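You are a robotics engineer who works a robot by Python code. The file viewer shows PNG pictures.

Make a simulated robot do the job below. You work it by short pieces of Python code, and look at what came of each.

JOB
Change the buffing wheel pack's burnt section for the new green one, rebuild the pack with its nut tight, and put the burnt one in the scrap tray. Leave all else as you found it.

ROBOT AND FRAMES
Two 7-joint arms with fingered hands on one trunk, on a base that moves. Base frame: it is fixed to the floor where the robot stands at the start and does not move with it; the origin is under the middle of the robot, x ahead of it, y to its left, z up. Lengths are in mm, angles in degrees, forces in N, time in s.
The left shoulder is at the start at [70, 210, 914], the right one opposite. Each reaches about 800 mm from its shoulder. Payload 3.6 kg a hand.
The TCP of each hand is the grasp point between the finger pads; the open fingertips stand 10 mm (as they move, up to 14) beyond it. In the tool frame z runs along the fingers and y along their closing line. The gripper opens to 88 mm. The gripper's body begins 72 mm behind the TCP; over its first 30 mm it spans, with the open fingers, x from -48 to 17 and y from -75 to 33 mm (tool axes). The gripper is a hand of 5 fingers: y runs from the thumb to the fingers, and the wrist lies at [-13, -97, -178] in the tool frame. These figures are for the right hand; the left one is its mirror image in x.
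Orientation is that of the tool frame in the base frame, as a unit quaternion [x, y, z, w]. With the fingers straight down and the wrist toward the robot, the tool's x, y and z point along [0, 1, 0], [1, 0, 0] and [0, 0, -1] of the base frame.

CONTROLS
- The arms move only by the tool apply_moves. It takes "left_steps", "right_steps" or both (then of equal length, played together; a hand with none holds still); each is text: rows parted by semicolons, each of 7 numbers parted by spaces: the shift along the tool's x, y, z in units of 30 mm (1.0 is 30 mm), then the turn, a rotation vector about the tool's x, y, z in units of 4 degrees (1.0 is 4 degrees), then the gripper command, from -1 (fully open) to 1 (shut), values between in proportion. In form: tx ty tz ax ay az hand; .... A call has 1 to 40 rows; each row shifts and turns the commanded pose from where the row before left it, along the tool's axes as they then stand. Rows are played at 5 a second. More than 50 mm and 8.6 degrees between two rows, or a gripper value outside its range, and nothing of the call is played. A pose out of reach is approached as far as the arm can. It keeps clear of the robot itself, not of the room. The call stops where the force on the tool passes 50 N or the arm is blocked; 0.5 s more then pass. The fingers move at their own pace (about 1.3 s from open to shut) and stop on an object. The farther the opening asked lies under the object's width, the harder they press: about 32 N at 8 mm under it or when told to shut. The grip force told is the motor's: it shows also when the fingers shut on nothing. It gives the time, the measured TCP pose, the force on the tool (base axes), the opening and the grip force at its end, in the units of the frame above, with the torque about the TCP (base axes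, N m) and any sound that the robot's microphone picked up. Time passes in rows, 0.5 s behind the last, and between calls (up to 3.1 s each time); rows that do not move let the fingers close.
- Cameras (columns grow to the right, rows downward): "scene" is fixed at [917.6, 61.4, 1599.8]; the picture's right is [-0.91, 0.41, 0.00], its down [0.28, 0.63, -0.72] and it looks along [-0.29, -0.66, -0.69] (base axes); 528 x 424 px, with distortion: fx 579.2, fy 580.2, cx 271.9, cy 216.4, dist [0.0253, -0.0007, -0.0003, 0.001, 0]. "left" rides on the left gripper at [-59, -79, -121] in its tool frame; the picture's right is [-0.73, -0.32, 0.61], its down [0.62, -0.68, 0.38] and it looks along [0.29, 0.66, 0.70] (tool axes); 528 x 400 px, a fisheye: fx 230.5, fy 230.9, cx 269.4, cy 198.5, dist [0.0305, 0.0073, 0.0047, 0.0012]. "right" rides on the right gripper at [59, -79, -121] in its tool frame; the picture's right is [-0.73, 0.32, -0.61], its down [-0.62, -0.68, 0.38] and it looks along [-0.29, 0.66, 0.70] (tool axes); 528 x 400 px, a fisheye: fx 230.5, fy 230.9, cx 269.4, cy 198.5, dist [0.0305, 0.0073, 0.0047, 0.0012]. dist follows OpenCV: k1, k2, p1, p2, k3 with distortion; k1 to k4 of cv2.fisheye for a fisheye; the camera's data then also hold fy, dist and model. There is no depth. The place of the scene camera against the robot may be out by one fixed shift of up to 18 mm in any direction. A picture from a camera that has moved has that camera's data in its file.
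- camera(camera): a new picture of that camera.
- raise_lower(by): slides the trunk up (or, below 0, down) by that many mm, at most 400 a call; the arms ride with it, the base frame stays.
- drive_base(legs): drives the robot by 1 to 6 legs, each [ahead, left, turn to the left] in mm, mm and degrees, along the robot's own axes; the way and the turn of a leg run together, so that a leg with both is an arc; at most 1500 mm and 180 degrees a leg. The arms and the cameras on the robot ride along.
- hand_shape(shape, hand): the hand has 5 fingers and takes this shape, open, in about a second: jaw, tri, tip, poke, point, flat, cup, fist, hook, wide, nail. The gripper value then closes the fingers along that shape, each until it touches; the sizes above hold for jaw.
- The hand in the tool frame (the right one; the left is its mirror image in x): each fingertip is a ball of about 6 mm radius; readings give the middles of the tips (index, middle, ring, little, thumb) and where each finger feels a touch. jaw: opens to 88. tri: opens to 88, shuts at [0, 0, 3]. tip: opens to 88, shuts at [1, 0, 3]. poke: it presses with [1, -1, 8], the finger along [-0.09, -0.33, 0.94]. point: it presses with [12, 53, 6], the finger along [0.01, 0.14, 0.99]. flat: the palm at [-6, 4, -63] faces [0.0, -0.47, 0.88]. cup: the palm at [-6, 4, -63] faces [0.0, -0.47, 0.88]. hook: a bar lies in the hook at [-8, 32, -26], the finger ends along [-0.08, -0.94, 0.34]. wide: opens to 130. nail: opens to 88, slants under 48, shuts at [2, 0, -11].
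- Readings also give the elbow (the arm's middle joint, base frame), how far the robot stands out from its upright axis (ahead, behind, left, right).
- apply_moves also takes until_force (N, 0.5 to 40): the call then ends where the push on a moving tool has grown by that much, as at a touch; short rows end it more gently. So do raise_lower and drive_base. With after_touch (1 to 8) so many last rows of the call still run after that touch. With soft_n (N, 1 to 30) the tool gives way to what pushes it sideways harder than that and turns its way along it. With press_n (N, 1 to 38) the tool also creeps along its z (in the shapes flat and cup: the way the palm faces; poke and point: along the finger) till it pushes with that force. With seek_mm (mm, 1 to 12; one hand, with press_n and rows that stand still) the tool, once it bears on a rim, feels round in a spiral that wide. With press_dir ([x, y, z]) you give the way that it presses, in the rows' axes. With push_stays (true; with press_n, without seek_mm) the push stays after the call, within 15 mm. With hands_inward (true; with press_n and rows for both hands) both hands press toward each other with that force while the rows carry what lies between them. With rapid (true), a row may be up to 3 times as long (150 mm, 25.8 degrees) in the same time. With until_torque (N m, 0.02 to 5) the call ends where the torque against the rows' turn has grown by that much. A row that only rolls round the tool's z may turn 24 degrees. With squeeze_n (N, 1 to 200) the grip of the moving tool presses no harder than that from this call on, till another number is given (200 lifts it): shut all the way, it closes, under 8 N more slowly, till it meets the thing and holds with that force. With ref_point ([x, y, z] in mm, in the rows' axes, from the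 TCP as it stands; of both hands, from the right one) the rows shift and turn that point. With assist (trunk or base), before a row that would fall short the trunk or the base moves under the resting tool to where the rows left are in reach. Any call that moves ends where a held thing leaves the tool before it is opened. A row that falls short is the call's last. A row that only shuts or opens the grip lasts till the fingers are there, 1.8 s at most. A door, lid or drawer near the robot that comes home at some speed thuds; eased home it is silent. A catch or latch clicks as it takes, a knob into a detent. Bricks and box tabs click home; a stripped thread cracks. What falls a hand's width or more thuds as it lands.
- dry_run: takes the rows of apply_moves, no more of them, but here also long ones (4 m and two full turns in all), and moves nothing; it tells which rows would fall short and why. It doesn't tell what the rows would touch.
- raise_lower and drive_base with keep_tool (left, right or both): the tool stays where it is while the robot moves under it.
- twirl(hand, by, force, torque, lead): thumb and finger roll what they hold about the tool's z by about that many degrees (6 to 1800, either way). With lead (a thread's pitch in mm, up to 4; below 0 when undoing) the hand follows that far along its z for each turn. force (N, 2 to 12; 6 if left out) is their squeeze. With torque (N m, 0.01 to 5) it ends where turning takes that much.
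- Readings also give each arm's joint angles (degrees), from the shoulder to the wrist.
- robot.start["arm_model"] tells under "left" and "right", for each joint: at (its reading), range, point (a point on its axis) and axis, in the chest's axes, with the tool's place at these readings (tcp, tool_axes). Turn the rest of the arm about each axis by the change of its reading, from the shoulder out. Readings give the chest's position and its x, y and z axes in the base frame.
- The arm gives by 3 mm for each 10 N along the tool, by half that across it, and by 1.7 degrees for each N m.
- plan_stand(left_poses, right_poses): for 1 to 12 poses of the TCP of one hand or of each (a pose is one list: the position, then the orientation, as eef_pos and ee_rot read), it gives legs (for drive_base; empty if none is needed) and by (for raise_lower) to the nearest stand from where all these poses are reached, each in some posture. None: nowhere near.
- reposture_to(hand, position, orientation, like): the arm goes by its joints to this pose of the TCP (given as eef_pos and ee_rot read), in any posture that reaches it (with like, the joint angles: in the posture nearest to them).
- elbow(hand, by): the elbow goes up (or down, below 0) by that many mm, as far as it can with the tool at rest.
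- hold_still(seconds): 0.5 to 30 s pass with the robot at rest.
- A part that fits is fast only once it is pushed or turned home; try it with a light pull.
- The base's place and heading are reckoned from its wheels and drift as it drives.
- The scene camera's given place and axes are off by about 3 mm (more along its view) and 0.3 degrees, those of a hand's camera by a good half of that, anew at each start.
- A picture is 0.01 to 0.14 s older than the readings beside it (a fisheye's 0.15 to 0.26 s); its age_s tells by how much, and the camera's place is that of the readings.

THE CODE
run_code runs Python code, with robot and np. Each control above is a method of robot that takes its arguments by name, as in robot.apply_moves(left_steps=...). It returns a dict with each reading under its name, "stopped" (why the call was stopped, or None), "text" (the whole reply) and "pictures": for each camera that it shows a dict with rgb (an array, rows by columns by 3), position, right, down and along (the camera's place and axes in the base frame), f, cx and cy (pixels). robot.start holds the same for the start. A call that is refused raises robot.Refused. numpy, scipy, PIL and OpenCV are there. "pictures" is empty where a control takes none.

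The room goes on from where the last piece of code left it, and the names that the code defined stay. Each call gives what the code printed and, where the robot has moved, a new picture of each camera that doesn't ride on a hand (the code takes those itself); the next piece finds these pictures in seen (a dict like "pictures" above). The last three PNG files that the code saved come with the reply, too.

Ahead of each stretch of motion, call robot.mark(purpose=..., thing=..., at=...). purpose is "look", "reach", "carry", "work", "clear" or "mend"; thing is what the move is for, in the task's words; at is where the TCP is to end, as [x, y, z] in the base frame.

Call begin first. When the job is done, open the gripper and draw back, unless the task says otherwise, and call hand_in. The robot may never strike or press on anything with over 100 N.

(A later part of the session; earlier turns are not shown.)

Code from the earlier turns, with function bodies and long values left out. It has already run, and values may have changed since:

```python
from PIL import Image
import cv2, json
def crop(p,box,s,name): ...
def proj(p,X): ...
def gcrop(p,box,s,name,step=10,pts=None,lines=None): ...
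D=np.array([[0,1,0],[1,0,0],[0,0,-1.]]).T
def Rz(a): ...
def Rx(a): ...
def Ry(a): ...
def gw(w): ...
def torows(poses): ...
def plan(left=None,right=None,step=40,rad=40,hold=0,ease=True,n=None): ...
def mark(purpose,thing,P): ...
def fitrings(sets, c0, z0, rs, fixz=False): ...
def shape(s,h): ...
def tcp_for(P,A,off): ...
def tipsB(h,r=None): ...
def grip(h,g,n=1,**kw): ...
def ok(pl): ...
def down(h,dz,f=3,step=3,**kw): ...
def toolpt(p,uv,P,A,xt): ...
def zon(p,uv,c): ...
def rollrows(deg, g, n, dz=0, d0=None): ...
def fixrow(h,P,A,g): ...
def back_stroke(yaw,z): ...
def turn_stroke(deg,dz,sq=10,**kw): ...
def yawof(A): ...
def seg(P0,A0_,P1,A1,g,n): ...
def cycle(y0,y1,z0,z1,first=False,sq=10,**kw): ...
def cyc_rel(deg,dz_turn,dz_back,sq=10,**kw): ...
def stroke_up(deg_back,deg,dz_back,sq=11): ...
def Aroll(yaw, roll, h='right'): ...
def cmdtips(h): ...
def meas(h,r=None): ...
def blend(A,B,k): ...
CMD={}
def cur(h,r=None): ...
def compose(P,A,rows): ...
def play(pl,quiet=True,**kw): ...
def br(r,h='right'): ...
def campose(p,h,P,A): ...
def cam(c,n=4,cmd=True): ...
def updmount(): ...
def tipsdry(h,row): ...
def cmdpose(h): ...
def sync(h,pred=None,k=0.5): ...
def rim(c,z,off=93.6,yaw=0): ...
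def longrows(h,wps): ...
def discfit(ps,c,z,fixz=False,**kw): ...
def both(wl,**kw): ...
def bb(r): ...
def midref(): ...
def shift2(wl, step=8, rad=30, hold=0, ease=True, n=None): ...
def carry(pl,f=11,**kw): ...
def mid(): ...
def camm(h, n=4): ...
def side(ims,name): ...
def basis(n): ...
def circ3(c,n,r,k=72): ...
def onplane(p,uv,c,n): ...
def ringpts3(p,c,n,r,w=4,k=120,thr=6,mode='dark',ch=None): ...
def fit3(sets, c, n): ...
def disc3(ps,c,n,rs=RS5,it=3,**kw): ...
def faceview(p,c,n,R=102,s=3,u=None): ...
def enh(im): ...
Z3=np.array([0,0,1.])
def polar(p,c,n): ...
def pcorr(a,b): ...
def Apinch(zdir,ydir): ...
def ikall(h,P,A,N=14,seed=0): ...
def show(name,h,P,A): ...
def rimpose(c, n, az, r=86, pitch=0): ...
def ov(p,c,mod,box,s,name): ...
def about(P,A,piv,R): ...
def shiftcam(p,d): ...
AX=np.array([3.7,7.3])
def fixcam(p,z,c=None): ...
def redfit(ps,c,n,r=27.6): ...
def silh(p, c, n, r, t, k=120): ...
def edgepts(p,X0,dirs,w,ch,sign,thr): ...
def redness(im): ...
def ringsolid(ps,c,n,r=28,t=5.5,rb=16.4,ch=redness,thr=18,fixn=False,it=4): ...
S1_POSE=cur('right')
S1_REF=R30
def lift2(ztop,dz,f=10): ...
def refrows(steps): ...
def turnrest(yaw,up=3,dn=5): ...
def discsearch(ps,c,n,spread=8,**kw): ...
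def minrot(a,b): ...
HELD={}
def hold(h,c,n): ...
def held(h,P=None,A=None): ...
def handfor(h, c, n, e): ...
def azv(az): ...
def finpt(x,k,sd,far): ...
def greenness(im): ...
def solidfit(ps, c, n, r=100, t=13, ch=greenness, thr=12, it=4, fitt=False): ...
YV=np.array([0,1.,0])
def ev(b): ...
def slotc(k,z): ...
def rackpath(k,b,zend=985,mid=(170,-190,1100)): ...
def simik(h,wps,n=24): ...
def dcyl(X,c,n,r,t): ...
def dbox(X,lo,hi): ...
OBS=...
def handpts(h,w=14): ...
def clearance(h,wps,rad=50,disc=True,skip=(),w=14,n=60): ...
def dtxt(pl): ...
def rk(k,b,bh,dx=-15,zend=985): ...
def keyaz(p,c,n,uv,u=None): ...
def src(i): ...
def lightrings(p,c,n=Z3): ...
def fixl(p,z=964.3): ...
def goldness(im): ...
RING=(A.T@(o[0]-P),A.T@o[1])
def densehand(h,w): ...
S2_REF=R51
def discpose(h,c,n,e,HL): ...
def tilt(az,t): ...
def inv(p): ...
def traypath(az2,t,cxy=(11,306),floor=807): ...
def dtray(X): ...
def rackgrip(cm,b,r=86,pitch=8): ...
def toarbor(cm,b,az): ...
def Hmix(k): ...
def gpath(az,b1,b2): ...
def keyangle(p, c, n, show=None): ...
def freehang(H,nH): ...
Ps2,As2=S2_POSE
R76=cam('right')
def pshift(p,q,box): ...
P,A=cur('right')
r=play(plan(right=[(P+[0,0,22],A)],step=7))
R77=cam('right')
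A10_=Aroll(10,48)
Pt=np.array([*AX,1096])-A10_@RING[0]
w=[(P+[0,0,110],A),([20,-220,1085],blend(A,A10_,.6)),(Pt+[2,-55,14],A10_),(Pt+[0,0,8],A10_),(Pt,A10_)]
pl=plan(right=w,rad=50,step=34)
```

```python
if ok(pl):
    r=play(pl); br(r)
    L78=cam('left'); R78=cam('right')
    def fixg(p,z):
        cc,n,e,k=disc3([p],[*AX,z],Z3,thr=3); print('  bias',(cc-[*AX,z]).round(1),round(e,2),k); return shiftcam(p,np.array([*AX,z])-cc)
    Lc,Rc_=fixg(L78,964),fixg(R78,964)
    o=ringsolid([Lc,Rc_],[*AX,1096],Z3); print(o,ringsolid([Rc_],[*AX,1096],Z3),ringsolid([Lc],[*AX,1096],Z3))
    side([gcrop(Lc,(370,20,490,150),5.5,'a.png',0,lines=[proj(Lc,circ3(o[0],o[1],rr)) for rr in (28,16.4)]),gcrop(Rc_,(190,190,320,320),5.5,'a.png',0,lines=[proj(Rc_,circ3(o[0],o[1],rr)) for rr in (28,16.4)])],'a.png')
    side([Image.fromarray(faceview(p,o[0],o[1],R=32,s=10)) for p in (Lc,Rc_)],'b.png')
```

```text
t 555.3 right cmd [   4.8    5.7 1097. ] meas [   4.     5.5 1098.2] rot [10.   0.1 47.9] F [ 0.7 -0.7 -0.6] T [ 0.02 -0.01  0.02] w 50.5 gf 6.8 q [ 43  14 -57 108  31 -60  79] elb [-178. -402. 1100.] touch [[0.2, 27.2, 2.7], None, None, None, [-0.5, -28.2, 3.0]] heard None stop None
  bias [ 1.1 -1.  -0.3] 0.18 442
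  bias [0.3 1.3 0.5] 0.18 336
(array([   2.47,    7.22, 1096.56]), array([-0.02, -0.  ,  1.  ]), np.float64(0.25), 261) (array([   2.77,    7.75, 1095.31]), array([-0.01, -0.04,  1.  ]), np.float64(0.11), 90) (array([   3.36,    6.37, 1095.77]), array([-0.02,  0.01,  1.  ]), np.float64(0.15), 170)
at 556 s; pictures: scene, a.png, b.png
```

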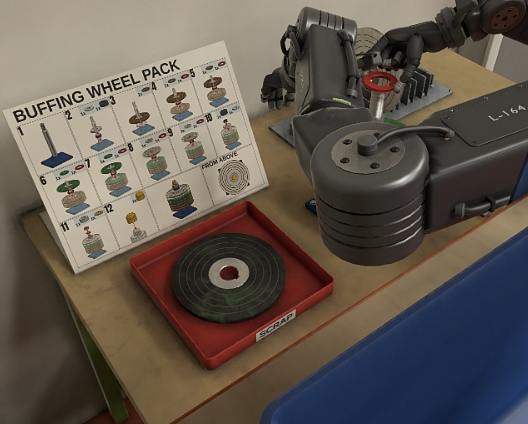

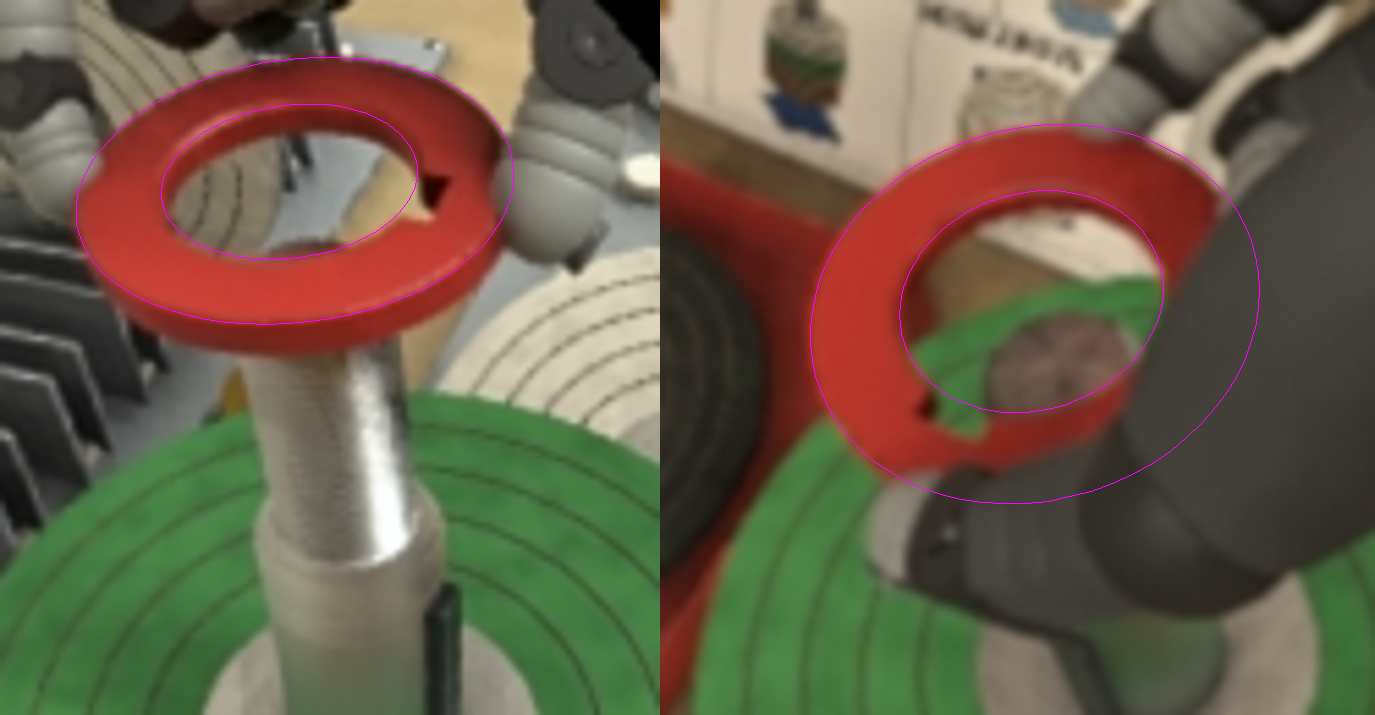

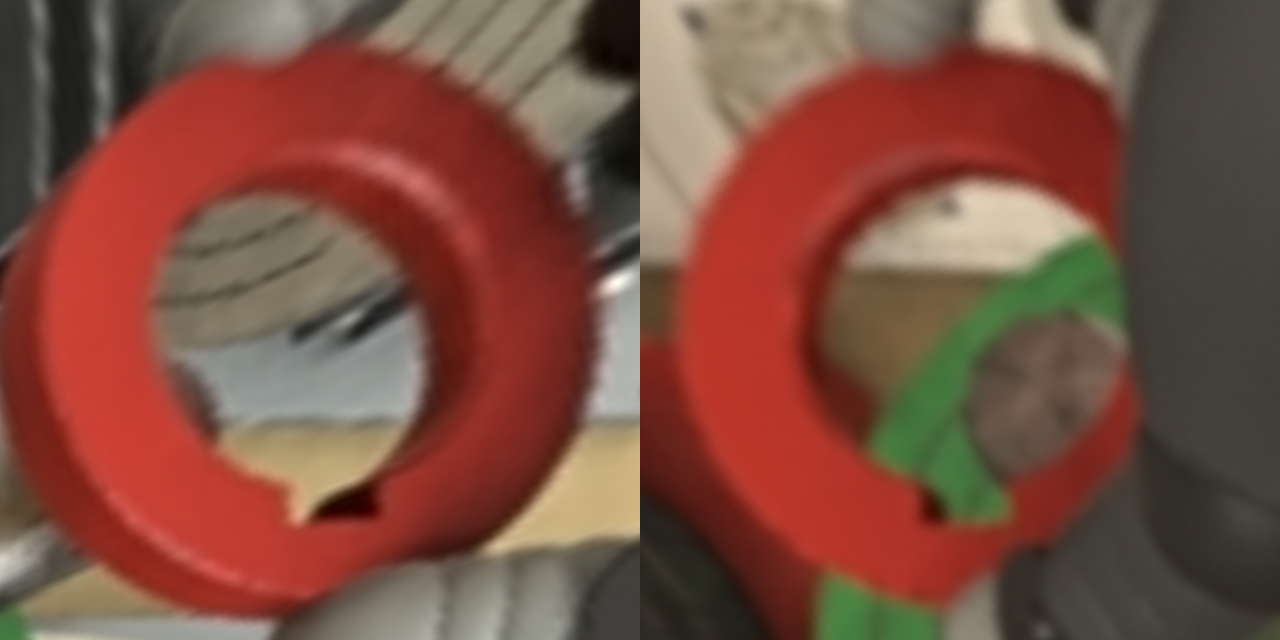

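```python
P,A=cur('right'); RING=(A.T@(np.array([2.9,7.1,1096])-P),A.T@np.array([-0.015,0,1]))
def ringpose(z,yaw,roll=48,xy=None):
    A=Rz(yaw)@Ry(0.8)@Rx(roll)@D; return np.array([*(AX if xy is None else xy),z])-A@RING[0],A
YS=7.5
r=play(plan(right=[ringpose(1088,YS),ringpose(1031,YS)],step=13,rad=4),until_force=3); br(r)
L79=cam('left'); R79=cam('right'); Lc,Rc_=fixg(L79,964),fixg(R79,964)
o=ringsolid([Lc,Rc_],[*AX,1031],Z3); print(o)
side([Image.fromarray(faceview(p,o[0],o[1],R=32,s=10)) for p in (Lc,Rc_)],'b.png')
side([Image.fromarray(faceview(p,np.array([*AX,1019.5]),Z3,R=32,s=10)) for p in (Lc,Rc_)],'a.png')
```

```text
t 561.3 right cmd [   5.5    5.9 1031.7] meas [   5.4    6.6 1032.9] rot [ 7.5  0.9 47.8] F [ 0.   0.5 -0.8] T [ 0.02 -0.02  0.  ] w 50.5 gf 6.9 q [ 37  14 -60 102  24 -52  80] elb [-202. -400. 1080.] touch [[-0.5, 27.3, 2.8], None, None, None, [-0.5, -28.7, 3.7]] heard None stop None
  bias [ 1.1 -0.9 -0.4] 0.18 398
  bias [-0.6  1.   0.6] 0.17 296
(array([   3.89,    7.61, 1031.61]), array([ 0.01, -0.01,  1.  ]), np.float64(0.18), 220)
at 562 s; pictures: scene, b.png, a.png
```

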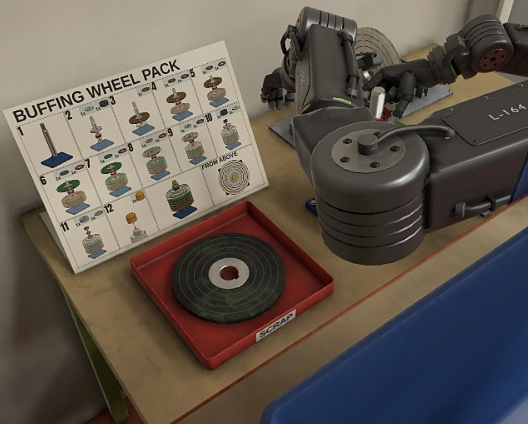

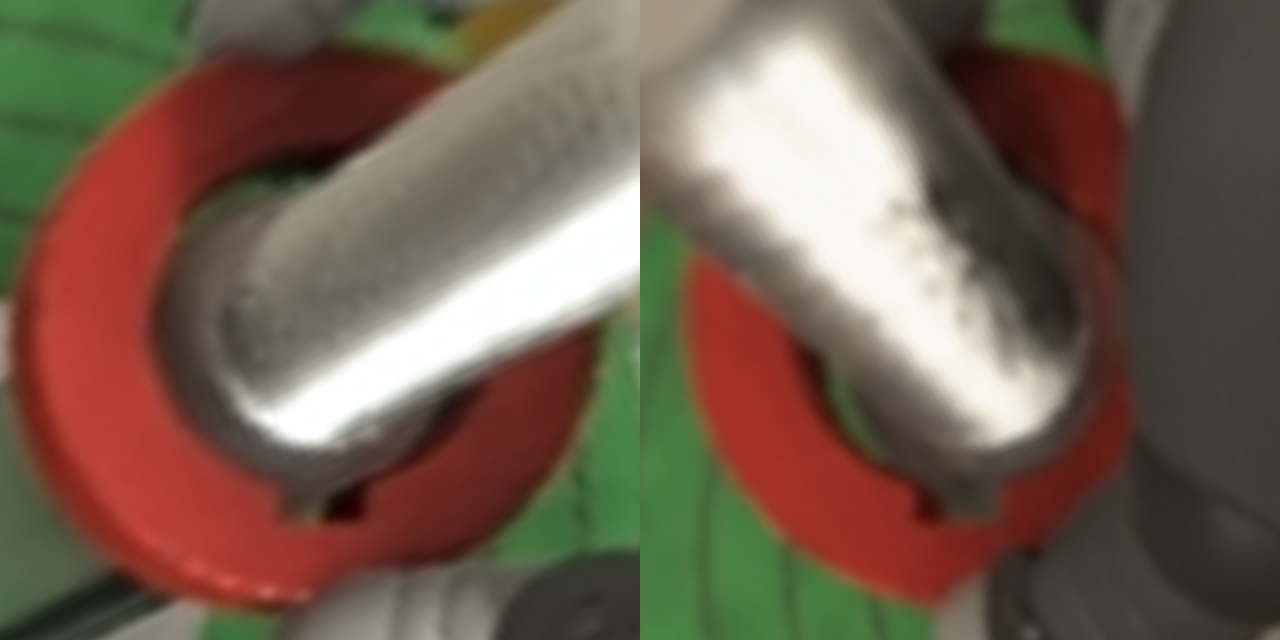

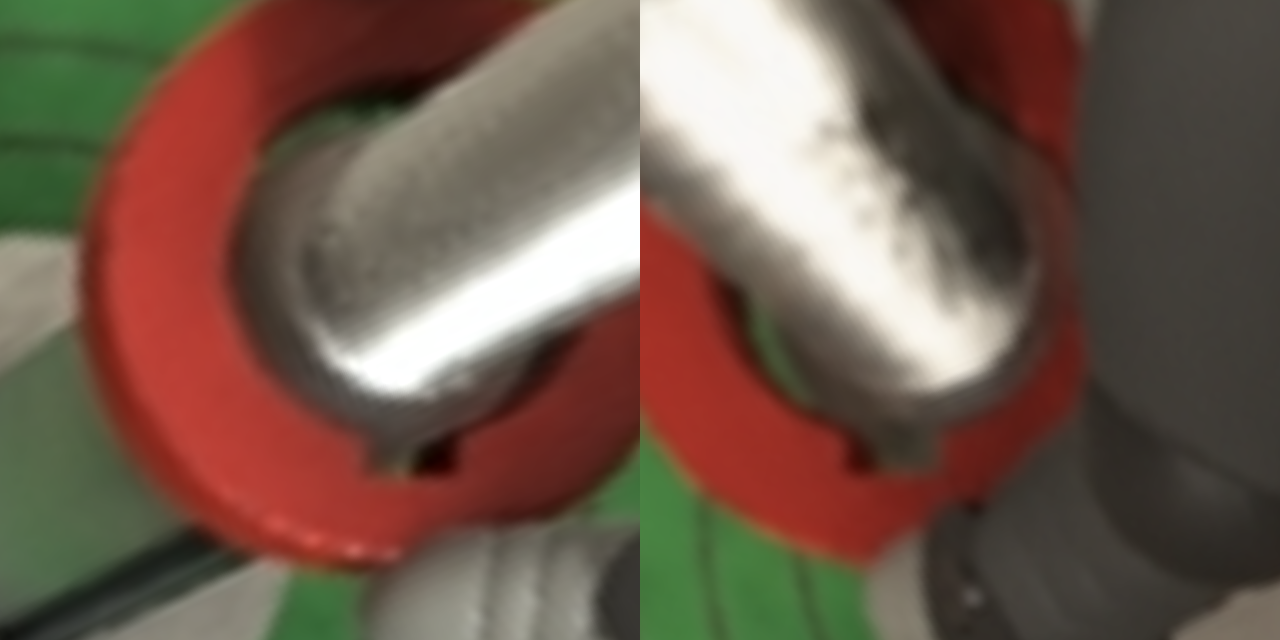

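```python
P,A=cur('right')
r=play(plan(right=[(P+[-0.1,-0.2,-3],A),(P+[-0.1,-0.2,-54],A)],step=3.5,rad=1,ease=False),until_force=2.8); br(r); print(r['right_fingertips'])
L80=cam('left'); R80=cam('right'); side([crop(L80,(370,90,510,260),5,'a.png'),crop(R80,(170,150,330,340),4.5,'a.png')],'a.png')
```

```text
t 567.4 right cmd [  4.5   6.4 977.5] meas [  5.2   5.5 977.6] rot [ 7.5  0.9 47.8] F [ 0.1 -0.5 -0.7] T [0.02 0.03 0.01] w 50.9 gf 7.0 q [ 32  13 -61  96  22 -44  77] elb [-219. -399. 1066.] touch [[-0.2, 27.2, 2.7], None, None, None, [0.7, -29.0, 3.9]] heard None stop None
[[0.3, 30.3, 2.9], [-7.0, -1.8, -48.8], [-21.0, -3.9, -54.7], [-31.6, -4.6, -59.4], [-0.3, -32.8, 2.3]]
at 568 s; pictures: scene, a.png
```

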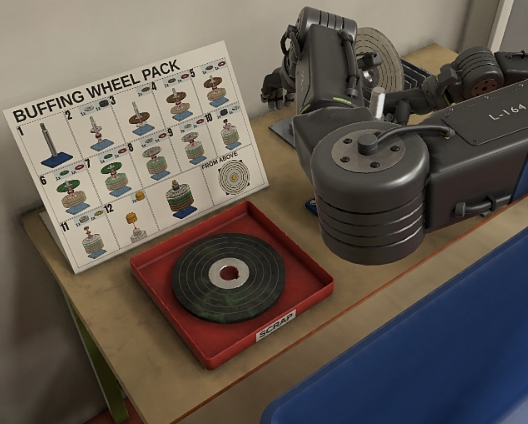

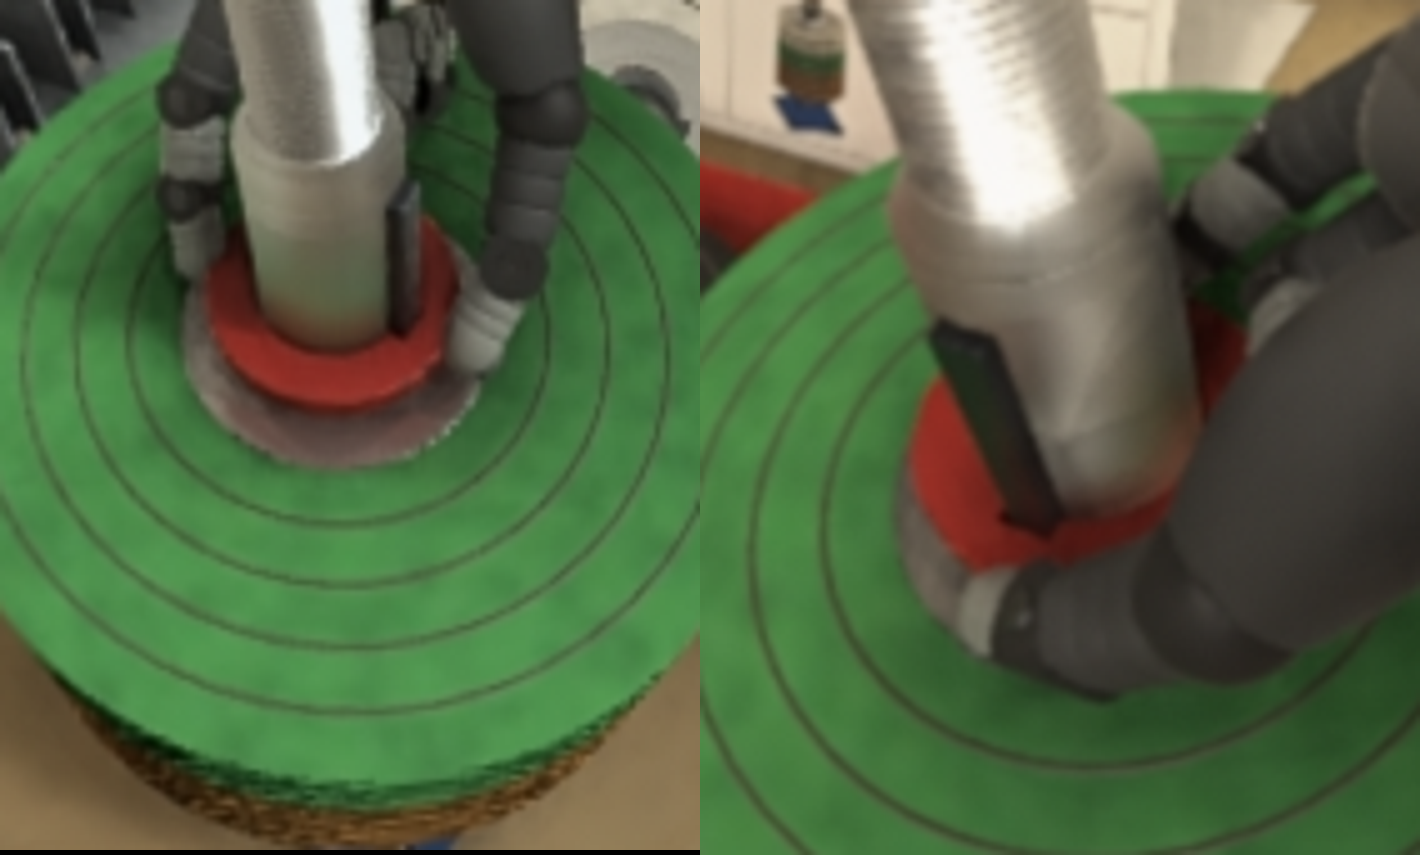

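```python
P,A=cur('right'); Pw1=P-A[:,2]*60
mark('clear','red spacer',Pw1)
r=grip('right',gw(70)); br(r)
L81=cam('left'); print(ringsolid([fixg(L81,964)],[*AX,970],Z3))
def gripat(cm,n,e,r=85,nt=(0.09,-0.99,0.10)):
    nt=np.array(nt)/np.linalg.norm(nt); et=-(np.array([0,0,1.])-nt*nt[2]); et/=np.linalg.norm(et)
    n=np.array(n,float)/np.linalg.norm(n); e=np.array(e,float)-n*(np.array(e,float)@n); e/=np.linalg.norm(e)
    A=np.c_[e,n,np.cross(e,n)]@np.c_[et,nt,np.cross(et,nt)].T
    return np.array(cm)+r*e-A@[0,-1,3],A
WM=np.array([264.3,-241,909])
for b in (25,32,40,48):
    pre=gripat(WM,YV,ev(b),150); g=gripat(WM,YV,ev(b))
    w=[(Pw1,A,-1),(np.array([70,-160,1040.]),blend(A,pre[1],.55)),pre]
    w2=w+[g,(g[0]+[0,0,72],g[1])]; oo=simik('right',w2,24)
    print(b,dtxt(plan(right=w2,step=35,rad=10))[:140],oo[-4],oo[-1],min(x[2] for x in oo)); print('    ',clearance('right',w,disc=False,w=88,skip=('bench','pack')))
```

```text
t 569.4 right cmd [  5.4   5.9 977.4] meas [  5.2   5.7 977.7] rot [ 7.5  0.9 47.8] F [ 0.1 -0.1  0.1] T [ 0.    0.   -0.01] w 71.0 gf 0.1 q [ 32  13 -61  96  22 -44  77] elb [-219. -399. 1066.] touch None heard None stop None
  bias [ 1.1 -0.9 -0.3] 0.18 366
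(array([  3.88,   5.99, 968.33]), array([-0.02, -0.04,  1.  ]), np.float64(0.16), 130)
25 every row is in reach (array([ 18, -10, -22,  71, -70, -60, 150]), 0, 13, array([-277., -287., 1038.])) (array([ 22, -11, -20,  78, -65, -63, 139]), 0, 12, array([-260., -282., 1047.])) 12
     {('hand', 'arbor'): (39, np.float64(0.05))}
32 every row is in reach (array([ 20, -11, -20,  73, -62, -63, 137]), 0, 12, array([-266., -280., 1045.])) (array([ 25, -13, -18,  79, -58, -68, 128]), 0, 10, array([-246., -274., 1057.])) 10
     {('hand', 'arbor'): (39, np.float64(0.05))}
40 every row is in reach (array([ 25, -14, -17,  73, -56, -69, 126]), 0, 9, array([-247., -270., 1058.])) (array([ 29, -15, -15,  77, -54, -73, 118]), 0, 8, array([-227., -262., 1073.])) 8
     {('hand', 'arbor'): (39, np.float64(0.05))}
48 right hand would fall short: row 16, 17 (row 16: the arm would meet the robot's body; short by 18.0 mm and 6.0 degrees; the last pose is in  (array([ 30, -16, -12,  70, -52, -74, 117]), 0, 7, array([-223., -258., 1077.])) (array([ 35, -18, -10,  72, -52, -78, 110]), 0, 3, array([-205., -249., 1095.])) 3
     {('hand', 'arbor'): (39, np.float64(0.05))}
at 573 s; pictures: scene
```

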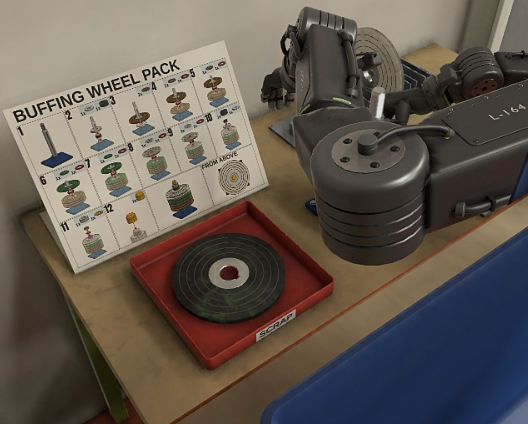

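```python
BW=36; pre=gripat(WM,YV,ev(BW),150)
w=[(Pw1,A,-1),(np.array([70,-160,1040.]),blend(A,pre[1],.55)),pre]
pl=plan(right=w,step=42,rad=40)
mark('reach','white section',gripat(WM,YV,ev(BW))[0])
if ok(pl):
    r=play(pl); br(r); shape('jaw','right'); sync('right',CMD['right'])
    R82=cam('right'); L82=cam('left')
    print(discsearch([R82],WM+[0,7,0],YV,spread=3),discsearch([R82,L82],WM+[0,7,0],YV,spread=3))
    gcrop(R82,(70,150,310,400),4,'a.png',0,lines=[proj(R82,circ3(WM+[0,d_,0],YV,100)) for d_ in (7,-7)])
    print(ringsolid([fixg(L82,964)],[*AX,970],Z3,fixn=True))
```

```text
t 576.9 right cmd [ 140.3 -242.3  999. ] meas [ 139.6 -242.8 1000. ] rot [-82.1  -0.8  54.2] F [0.7 0.9 0.5] T [-0.   -0.01 -0.02] w 80.3 gf 0.0 q [ 21  -2 -32  88 -48 -81 132] elb [-264. -327. 1035.] touch None heard None stop None
[[5.6, 49.0, 2.4], [-8.9, 46.3, 2.7], [-23.1, 43.5, 0.9], [-35.7, 39.7, -11.8], [-0.2, -49.8, 1.2]] 80.9
(array([ 263.6 , -233.79,  908.87]), array([-0.01,  1.  , -0.01]), np.float64(0.35190839492021553), 137) (array([ 259.92, -232.37,  910.58]), array([-0.01,  1.  ,  0.  ]), np.float64(0.5412986659324552), 270)
  bias [ 1.1 -0.9 -0.3] 0.18 437
(array([  4.19,   5.63, 968.25]), array([-0., -0.,  1.]), np.float64(0.19), 131)
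at 578 s; pictures: scene, a.png
```

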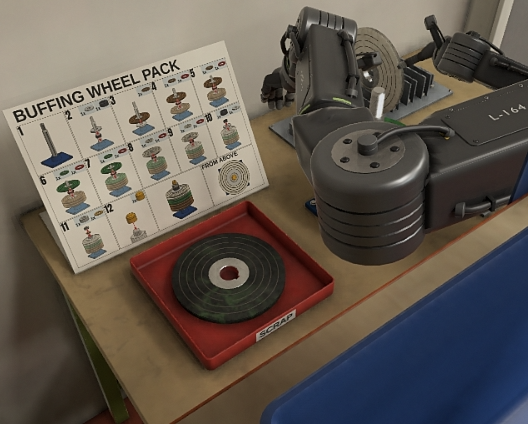

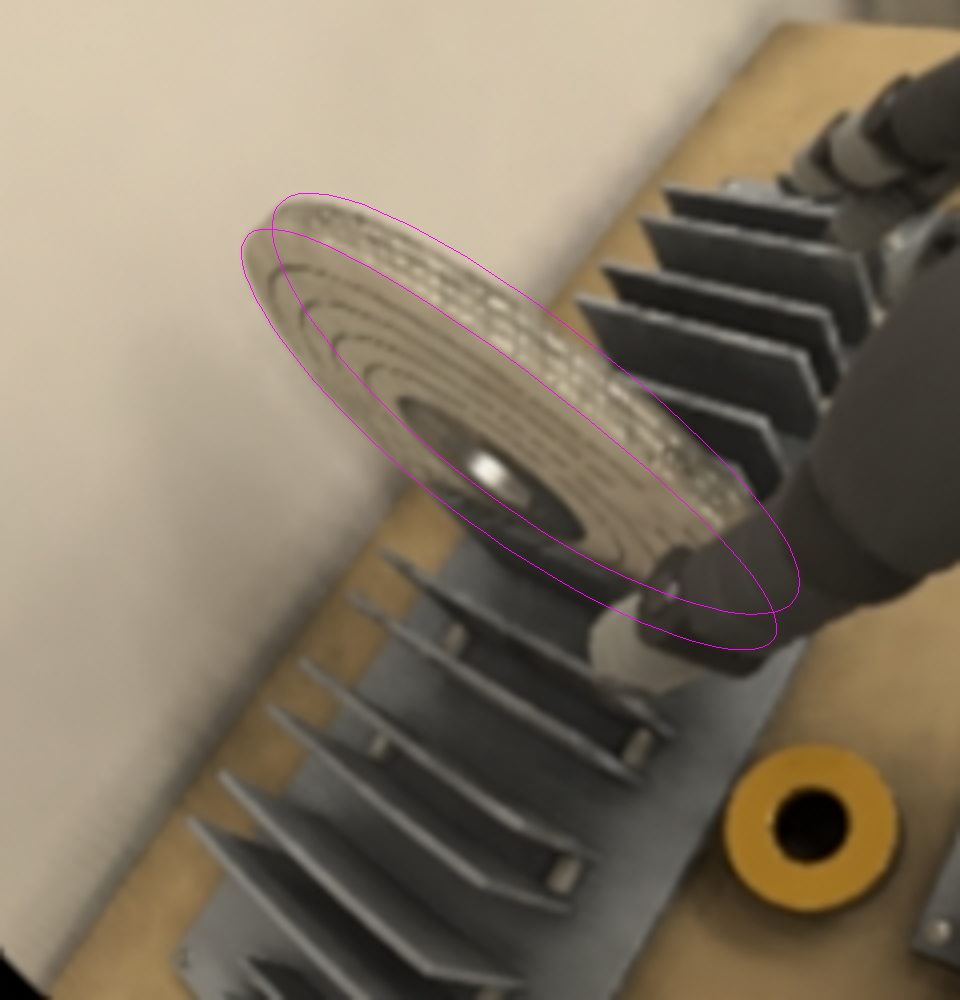

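```python
g=gripat(WM,YV,ev(BW)); a=gripat(WM,YV,ev(BW),118)
pl=plan(right=[(*a,gw(40)),(*g,gw(36))],step=14,rad=8)
if ok(pl):
    r=play(pl); r=grip('right',1,squeeze_n=30); br(r)
    P,A=cur('right'); mark('carry','white section',rimpose([*AX,1010],Z3,268)[0])
    pl=plan(right=[(P+[0,0,74],A)],step=10)
    if ok(pl):
        r=play(pl,until_force=7); br(r); print(r['right_fingertips'])
    R83=cam('right'); L83=cam('left'); P1,_=cur('right')
    o=discsearch([R83],WM+[0,7,0]+(P1-P)*.9,YV,spread=4); print(o); print(hold('right',o[0],o[1]))
    side([gcrop(R83,(100,130,400,400),2.6,'a.png',0,lines=[proj(R83,circ3(o[0],o[1],rr)) for rr in (87,35)]),crop(L83,(330,0,480,135),4.4,'a.png')],'a.png')
```

```text
t 584.7 right cmd [ 192.6 -242.   960.9] meas [ 192.7 -243.   961.5] rot [-82.3  -1.   54. ] F [-0.  -0.6  0. ] T [-0.13 -0.05  0.  ] w 3.0 gf 30.0 q [ 32  -1 -38  66 -43 -75 144] elb [-217. -329. 1064.] touch [[5.2, 5.0, 4.5], [-10.6, 4.3, 2.9], [-23.0, 1.2, 1.3], [-35.3, -0.3, -8.2], [-0.3, -10.6, 1.9]] heard None stop None
t 588.5 right cmd [ 192.9 -241.9 1034.8] meas [ 192.3 -241.6 1035. ] rot [-82.2  -0.6  53.8] F [ 0.3 -0.1 -2.5] T [-0.    0.08 -0.02] w 2.8 gf 29.8 q [ 32  -3 -32  79 -43 -81 131] elb [-212. -322. 1069.] touch [[4.4, 6.1, 4.3], [-9.9, 3.7, 3.4], [-22.9, -0.3, -0.2], None, [1.1, -8.8, 2.3]] heard None stop None
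[[5.0, 8.0, 4.6], [-9.6, 5.9, 2.3], [-23.2, 4.2, -0.3], [-34.5, 2.2, -11.0], [1.8, -12.7, 1.9]]
(array([ 255.44, -226.63,  975.18]), array([0.02, 0.99, 0.1 ]), np.float64(0.25177117300092533), 174)
(array([-10.85,  -7.59,  86.73]), array([ 0.18, -0.98,  0.05]))
at 589 s; pictures: scene, a.png
```

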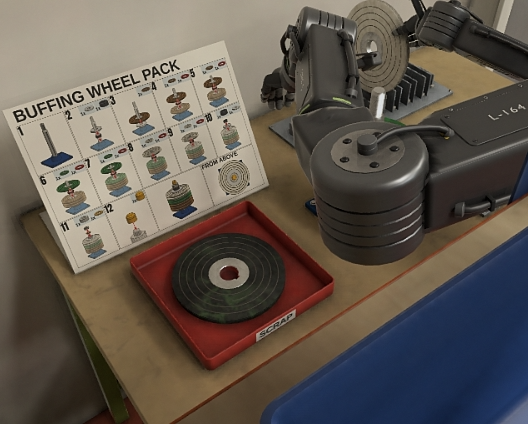

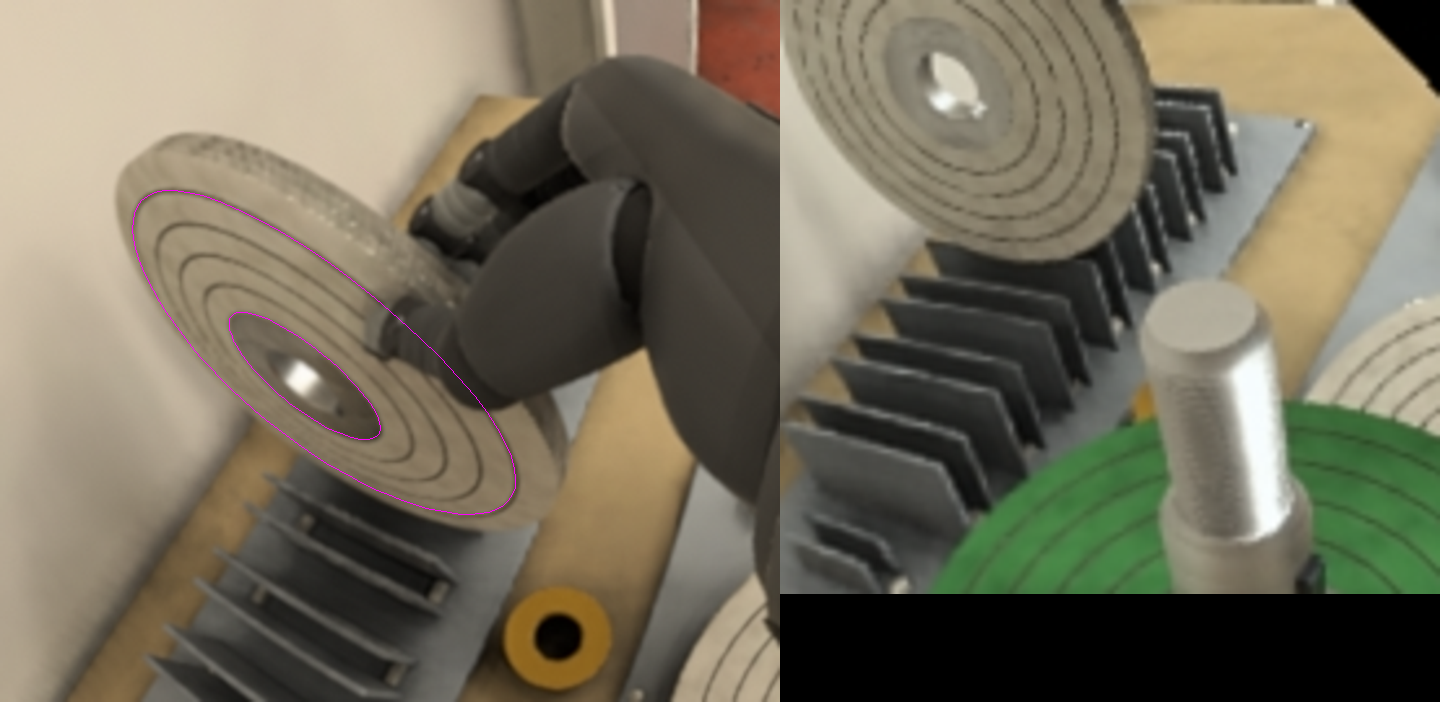

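```python
OBS.pop('W2',None)
H0=HELD['right']; nH=np.array([0.14,-0.97,0.2]); nH/=np.linalg.norm(nH); Rd=minrot(H0[1],nH); H1=Hmix(1)
P,A=cur('right'); c,n=held('right'); e0=(P-c)-n*((P-c)@n); b0=np.degrees(np.arctan2(e0[2],-e0[0])); print('beta',b0)
def wpath(az,b1,b2):
    R1=Rx(30); R2=Rx(65)
    return [discpose('right',c+[-18,0,60],R1@YV,R1@ev(b0+b1),Hmix(.5)),discpose('right',[170,-190,1115],R2@YV,R2@ev(b0+b2),Hmix(.9)),discpose('right',[60,-70,1130],Z3,azv(az-8),H1),discpose('right',[*AX,1112],Z3,azv(az),H1)]
for az,b1,b2 in ((268,0,10),(268,-5,0),(268,-10,-5),(268,-15,-10)):
    w=wpath(az,b1,b2); cls=[]
    for k_ in (0.2,1.3):
        HELD['right']=Hmix(k_); cls.append(clearance('right',w,rad=40,skip=('fins',)))
    print(cls); pl=plan(right=w,step=26,rad=40)
    if ok(pl) and min([v[0] for cl in cls for v in cl.values()]+[99])>=12:
        HELD['right']=H1; r=play(pl); br(r); print(r['right_fingertips'])
        L84=cam('left'); R84=cam('right'); o=discsearch([L84],*held('right')); print(o,held('right'),discsearch([R84],*held('right')))
        side([gcrop(L84,(228,0,528,270),2.6,'a.png',0,lines=[proj(L84,circ3(o[0],o[1],rr)) for rr in (100,61,16.4)]),crop(R84,(100,130,400,400),2.6,'a.png')],'a.png'); break
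```

```text
beta 44.20048699583859
[{('disc', 'arbor'): (33, np.float64(1.0)), ('disc', 'wall'): (37, np.float64(0.0))}, {('disc', 'arbor'): (17, np.float64(0.97)), ('disc', 'wall'): (38, np.float64(0.0))}]
DRY: right hand would fall short: row 10, 11, 12, 13, 14, 15, 16, 17, 18, 19, 20, 21, 22 (row 10: the arm would meet the robot's body; short by 3.0 mm and 2.0 degrees; another posture of the arm reaches the last pose; with assist the robot looks for a place from which the rows are in reach)
[{('disc', 'arbor'): (33, np.float64(1.0)), ('disc', 'wall'): (37, np.float64(0.0))}, {('disc', 'arbor'): (17, np.float64(0.97)), ('disc', 'wall'): (38, np.float64(0.0))}]
DRY: right hand would fall short: row 13, 14, 15, 16, 17, 18, 19, 20, 21, 22, 23, 24 (row 13: the arm would meet the robot's body; short by 5.0 mm and 2.0 degrees; another posture of the arm reaches the last pose; with assist the robot looks for a place from which the rows are in reach)
[{('disc', 'arbor'): (33, np.float64(1.0)), ('disc', 'wall'): (37, np.float64(0.0))}, {('disc', 'arbor'): (17, np.float64(0.97)), ('disc', 'wall'): (38, np.float64(0.0))}]
t 598.4 right cmd [   1.7  -79.7 1102. ] meas [   1.4  -79.7 1100.8] rot [ 44.1  76.3 145.1] F [-0.5  0.8 -1.1] T [-0.17  0.04  0.02] w 2.9 gf 30.2 q [ 17  13 -27 113  60 -67 136] elb [-283. -412. 1029.] touch [[4.5, 6.1, 4.3], [-7.6, 3.4, 4.0], [-22.6, 1.6, 1.1], [-35.3, -1.4, -10.2], [-0.7, -9.9, 1.8]] heard None stop None
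[[3.9, 7.0, 4.0], [-9.4, 6.6, 2.1], [-23.5, 5.1, 0.1], [-35.5, 1.6, -11.3], [-1.8, -13.9, 2.2]]
(array([   4.59,    5.77, 1113.2 ]), array([-0.04, -0.02,  1.  ]), np.float64(0.16246390372726438), 265) (array([   4.72,    7.06, 1112.24]), array([0., 0., 1.])) (array([   5.92,    6.5 , 1115.66]), array([-0.02, -0.03,  1.  ]), np.float64(0.2978164352169017), 247)
at 599 s; pictures: scene, a.png
```

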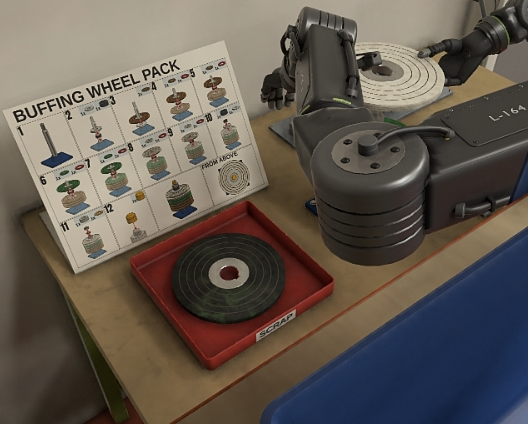

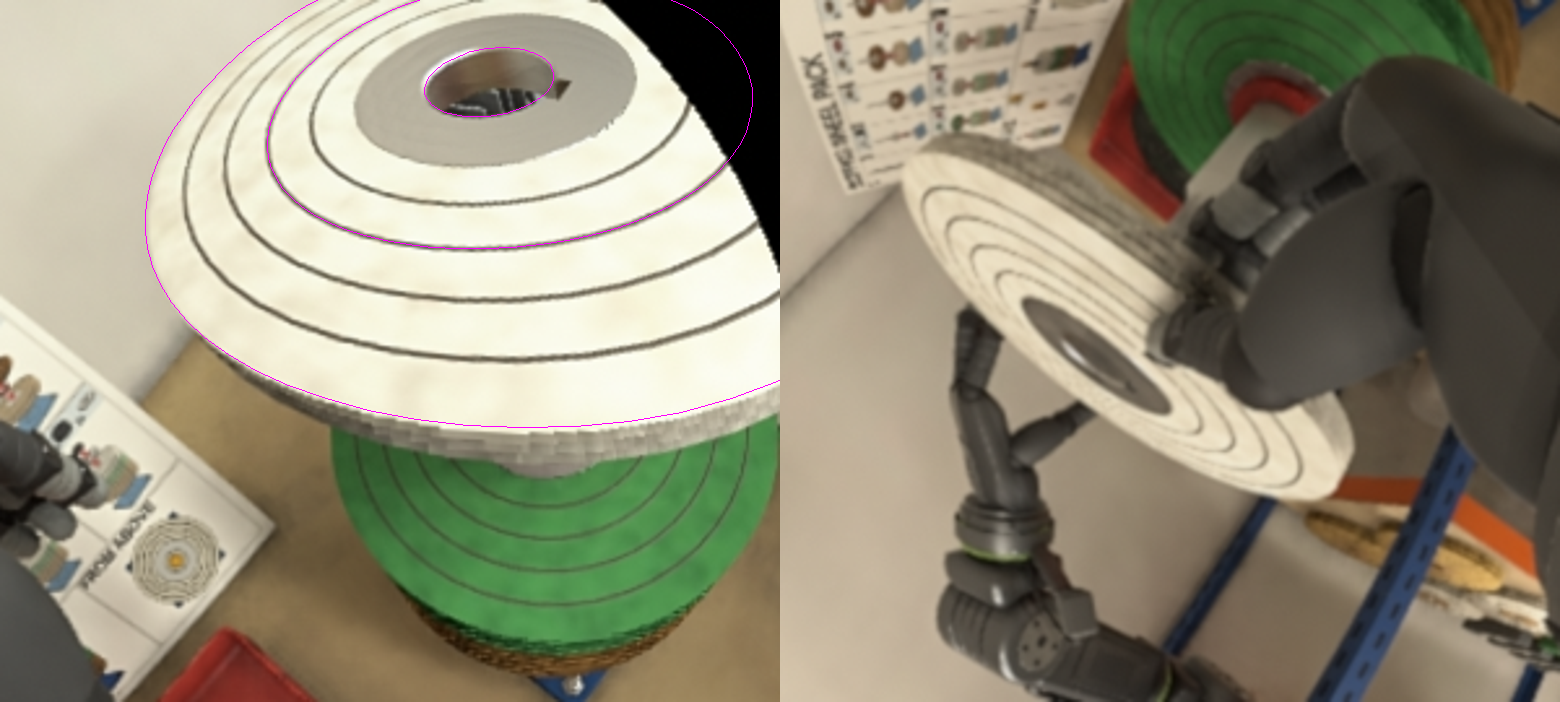

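```python
LB=np.array([-1.15,1.0,0.3]); hold('right',o[0]+LB,o[1]); ka=keyangle(L84,o[0],o[1]); print(ka)
def azh(h='right'):
    P,A=cur(h); c,n=held(h); return np.degrees(np.arctan2(*(P-c)[1::-1]))%360
AZ=azh()+np.clip(180-ka[2],-6,6); print(azh(),AZ)
w=[handfor('right',[*AX,1102],Z3,azv(AZ)),handfor('right',[*AX,1042],Z3,azv(AZ))]
pl=plan(right=w,step=7,rad=4)
if ok(pl):
    r=play(pl,until_force=4); br(r)
    L85=cam('left'); o=discsearch([L85],*held('right'),spread=3); ka=keyangle(L85,o[0],o[1]); print(o,ka)
    side([crop(L85,(288,20,528,270),2.8,'a.png'),Image.fromarray(faceview(L85,o[0],o[1],R=35,s=10))],'a.png')
```

```text
(np.float64(170.5), np.float64(193.5), np.float64(182.0))
268.8367927640492 266.8367927640492
t 604.5 right cmd [  -1.2  -79.4 1032.1] meas [  -2.9  -79.3 1033.3] rot [ 45.   78.1 147.6] F [ 0.3 -0.2 -2. ] T [-0.18  0.01 -0.01] w 2.6 gf 30.1 q [ 12  13 -28 106  59 -61 129] elb [-312. -412. 1022.] touch [[4.9, 5.0, 4.7], [-9.3, 2.9, 4.0], [-22.6, 0.9, 1.2], None, [0.4, -10.0, 1.8]] heard None stop None
(array([   4.68,    5.91, 1043.51]), array([ 0.01, -0.01,  1.  ]), np.float64(0.1443451910830511), 440) (np.float64(169.5), np.float64(192.5), np.float64(181.0))
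at 605 s; pictures: scene, a.png
```

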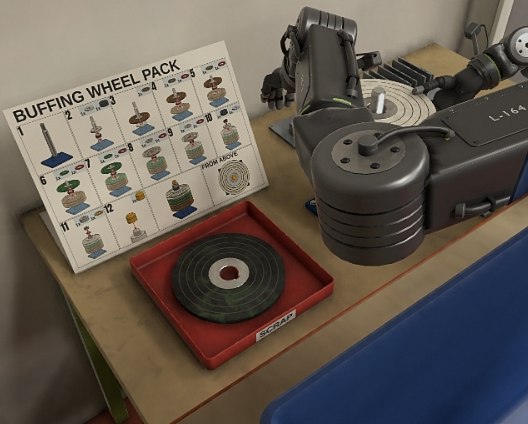

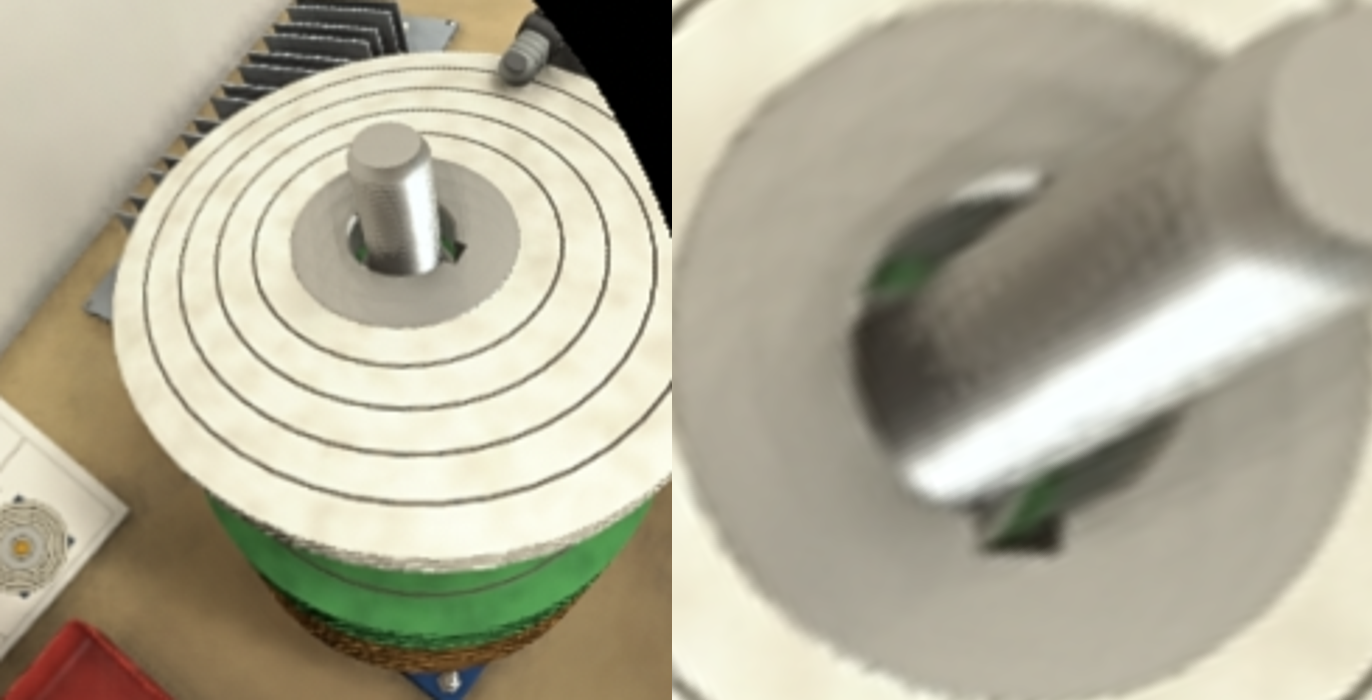

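```python
hold('right',o[0]+LB,o[1]); AZ=azh()
w=[handfor('right',[*AX,1037],Z3,azv(AZ)),handfor('right',[*AX,1019],Z3,azv(AZ))]
pl=plan(right=w,step=3,rad=2,ease=False)
if ok(pl):
    r=play(pl,until_force=4); br(r)
    L86=cam('left'); o=discsearch([L86],*held('right'),spread=6); print(o,held('right'))
    crop(L86,(288,40,528,290),2.8,'a.png')
```

```text
t 609.0 right cmd [  -1.3  -79.2 1008.1] meas [  -2.   -78.7 1008.9] rot [ 41.9  78.3 144.7] F [ 0.1 -0.9 -2.1] T [-0.13 -0.    0.02] w 2.6 gf 30.6 q [ 11  13 -29 103  60 -58 125] elb [-316. -408. 1023.] touch [[4.8, 4.8, 3.4], [-8.5, 2.9, 3.4], [-23.9, 1.0, 1.1], [-35.0, -2.0, -9.4], [0.3, -9.4, 2.9]] heard None stop None
(array([   4.9 ,    5.72, 1018.4 ]), array([-0.,  0.,  1.]), np.float64(0.17171237726066835), 444) (array([   3.49,    7.23, 1019.23]), array([-0., -0.,  1.]))
at 609 s; pictures: scene, a.png
```

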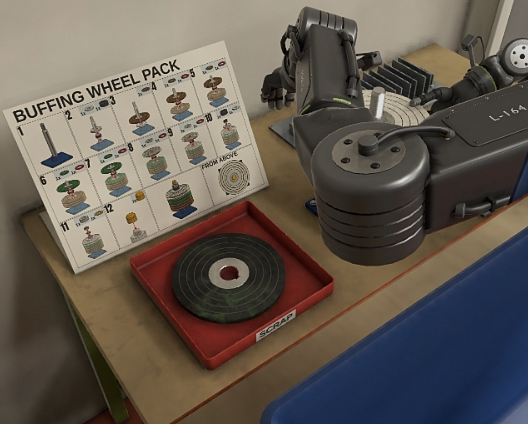

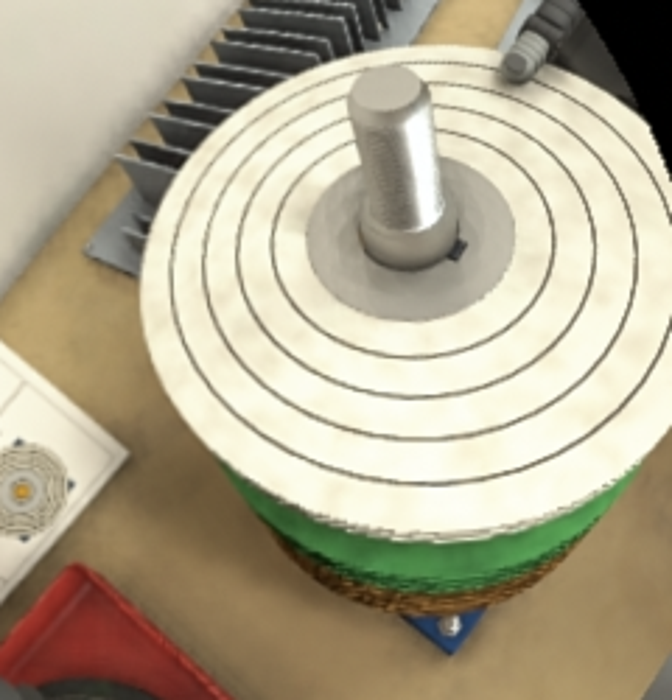

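```python
P,A=cur('right'); e=azv(AZ)
mark('clear','white section',P+e*45)
g=gw(21)
rows=[[0]*6+[g]]+torows([(P,A,g),(P+e*8+[0,0,-1],A,g),(P+e*20+[0,0,-4],A,g),(P+e*42+[0,0,-4],A,g)])
if ok({'right':rows}):
    r=play({'right':rows}); br(r)
    L87=cam('left'); R87=cam('right'); o=discsearch([L87],np.array([4.8,6,984.]),Z3,spread=4); print(o)
    OBS['pack']=lambda X:dcyl(X,(*AX,(984+840)/2),Z3,100,984-840)
    Ps1,As1=S1_POSE; P,A=cur('right')
    w=[(np.array([35,-260,1005.]),blend(A,As1,.4),gw(50)),(Ps1+[0,-10,110],As1,-1),(Ps1+[0,-8,42],As1,-1)]
    pl=plan(right=w,step=45,rad=60); cl=clearance('right',w,disc=False,w=60,skip=('bench',)); print(cl)
    if abs(o[0][2]-984)<1.5 and ok(pl) and min(v[0] for v in cl.values())>=10:
        mark('reach','red spacer',Ps1)
        r=play(pl); br(r); shape('tip','right'); sync('right',CMD['right'])
        R88=cam('right'); o=ringsolid([R88],[62,-460,832],Z3,fixn=True); print(o,ringsolid([S1_REF],[62,-460,832],Z3,fixn=True))
        gcrop(R88,(150,170,330,350),5,'a.png',0,lines=[proj(R88,circ3(o[0],Z3,rr)) for rr in (28,16.4)])
    crop(R87,(0,0,528,400),2,'b.png')
```

```text
t 611.5 right cmd [  -3.7 -121.2 1004.2] meas [  -3.9 -121.8 1004.2] rot [ 42.7  78.3 145.4] F [ 0.1 -0.7 -0.4] T [ 0.01  0.02 -0.02] w 21.4 gf 0.0 q [  8  18 -25 105  66 -59 121] elb [-325. -437. 1026.] touch None heard None stop None
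(array([  4.56,   6.25, 983.38]), array([-0., -0.,  1.]), np.float64(0.17490741892046202), 445)
{('hand', 'pack'): (13, np.float64(0.0))}
t 618.2 right cmd [  63.  -471.5  873.1] meas [  63.5 -470.7  873.3] rot [-5.9 -0.  42.1] F [-0.6 -0.4  0.2] T [ 0.02 -0.   -0.01] w 80.5 gf 0.1 q [ 10  39  -9  69  91 -44 -12] elb [-327. -545. 1082.] touch None heard None stop None
[[-0.2, 48.4, 2.0], [-7.3, -3.2, -38.4], [-21.5, -5.7, -42.2], [-31.1, -6.8, -47.6], [-0.1, -49.6, 1.0]] 83.3
(array([  60.56, -458.87,  834.63]), array([-0., -0.,  1.]), np.float64(0.04), 79) (array([  60.59, -460.31,  834.74]), array([-0., -0.,  1.]), np.float64(0.13), 109)
at 619 s; pictures: scene, a.png, b.png
```

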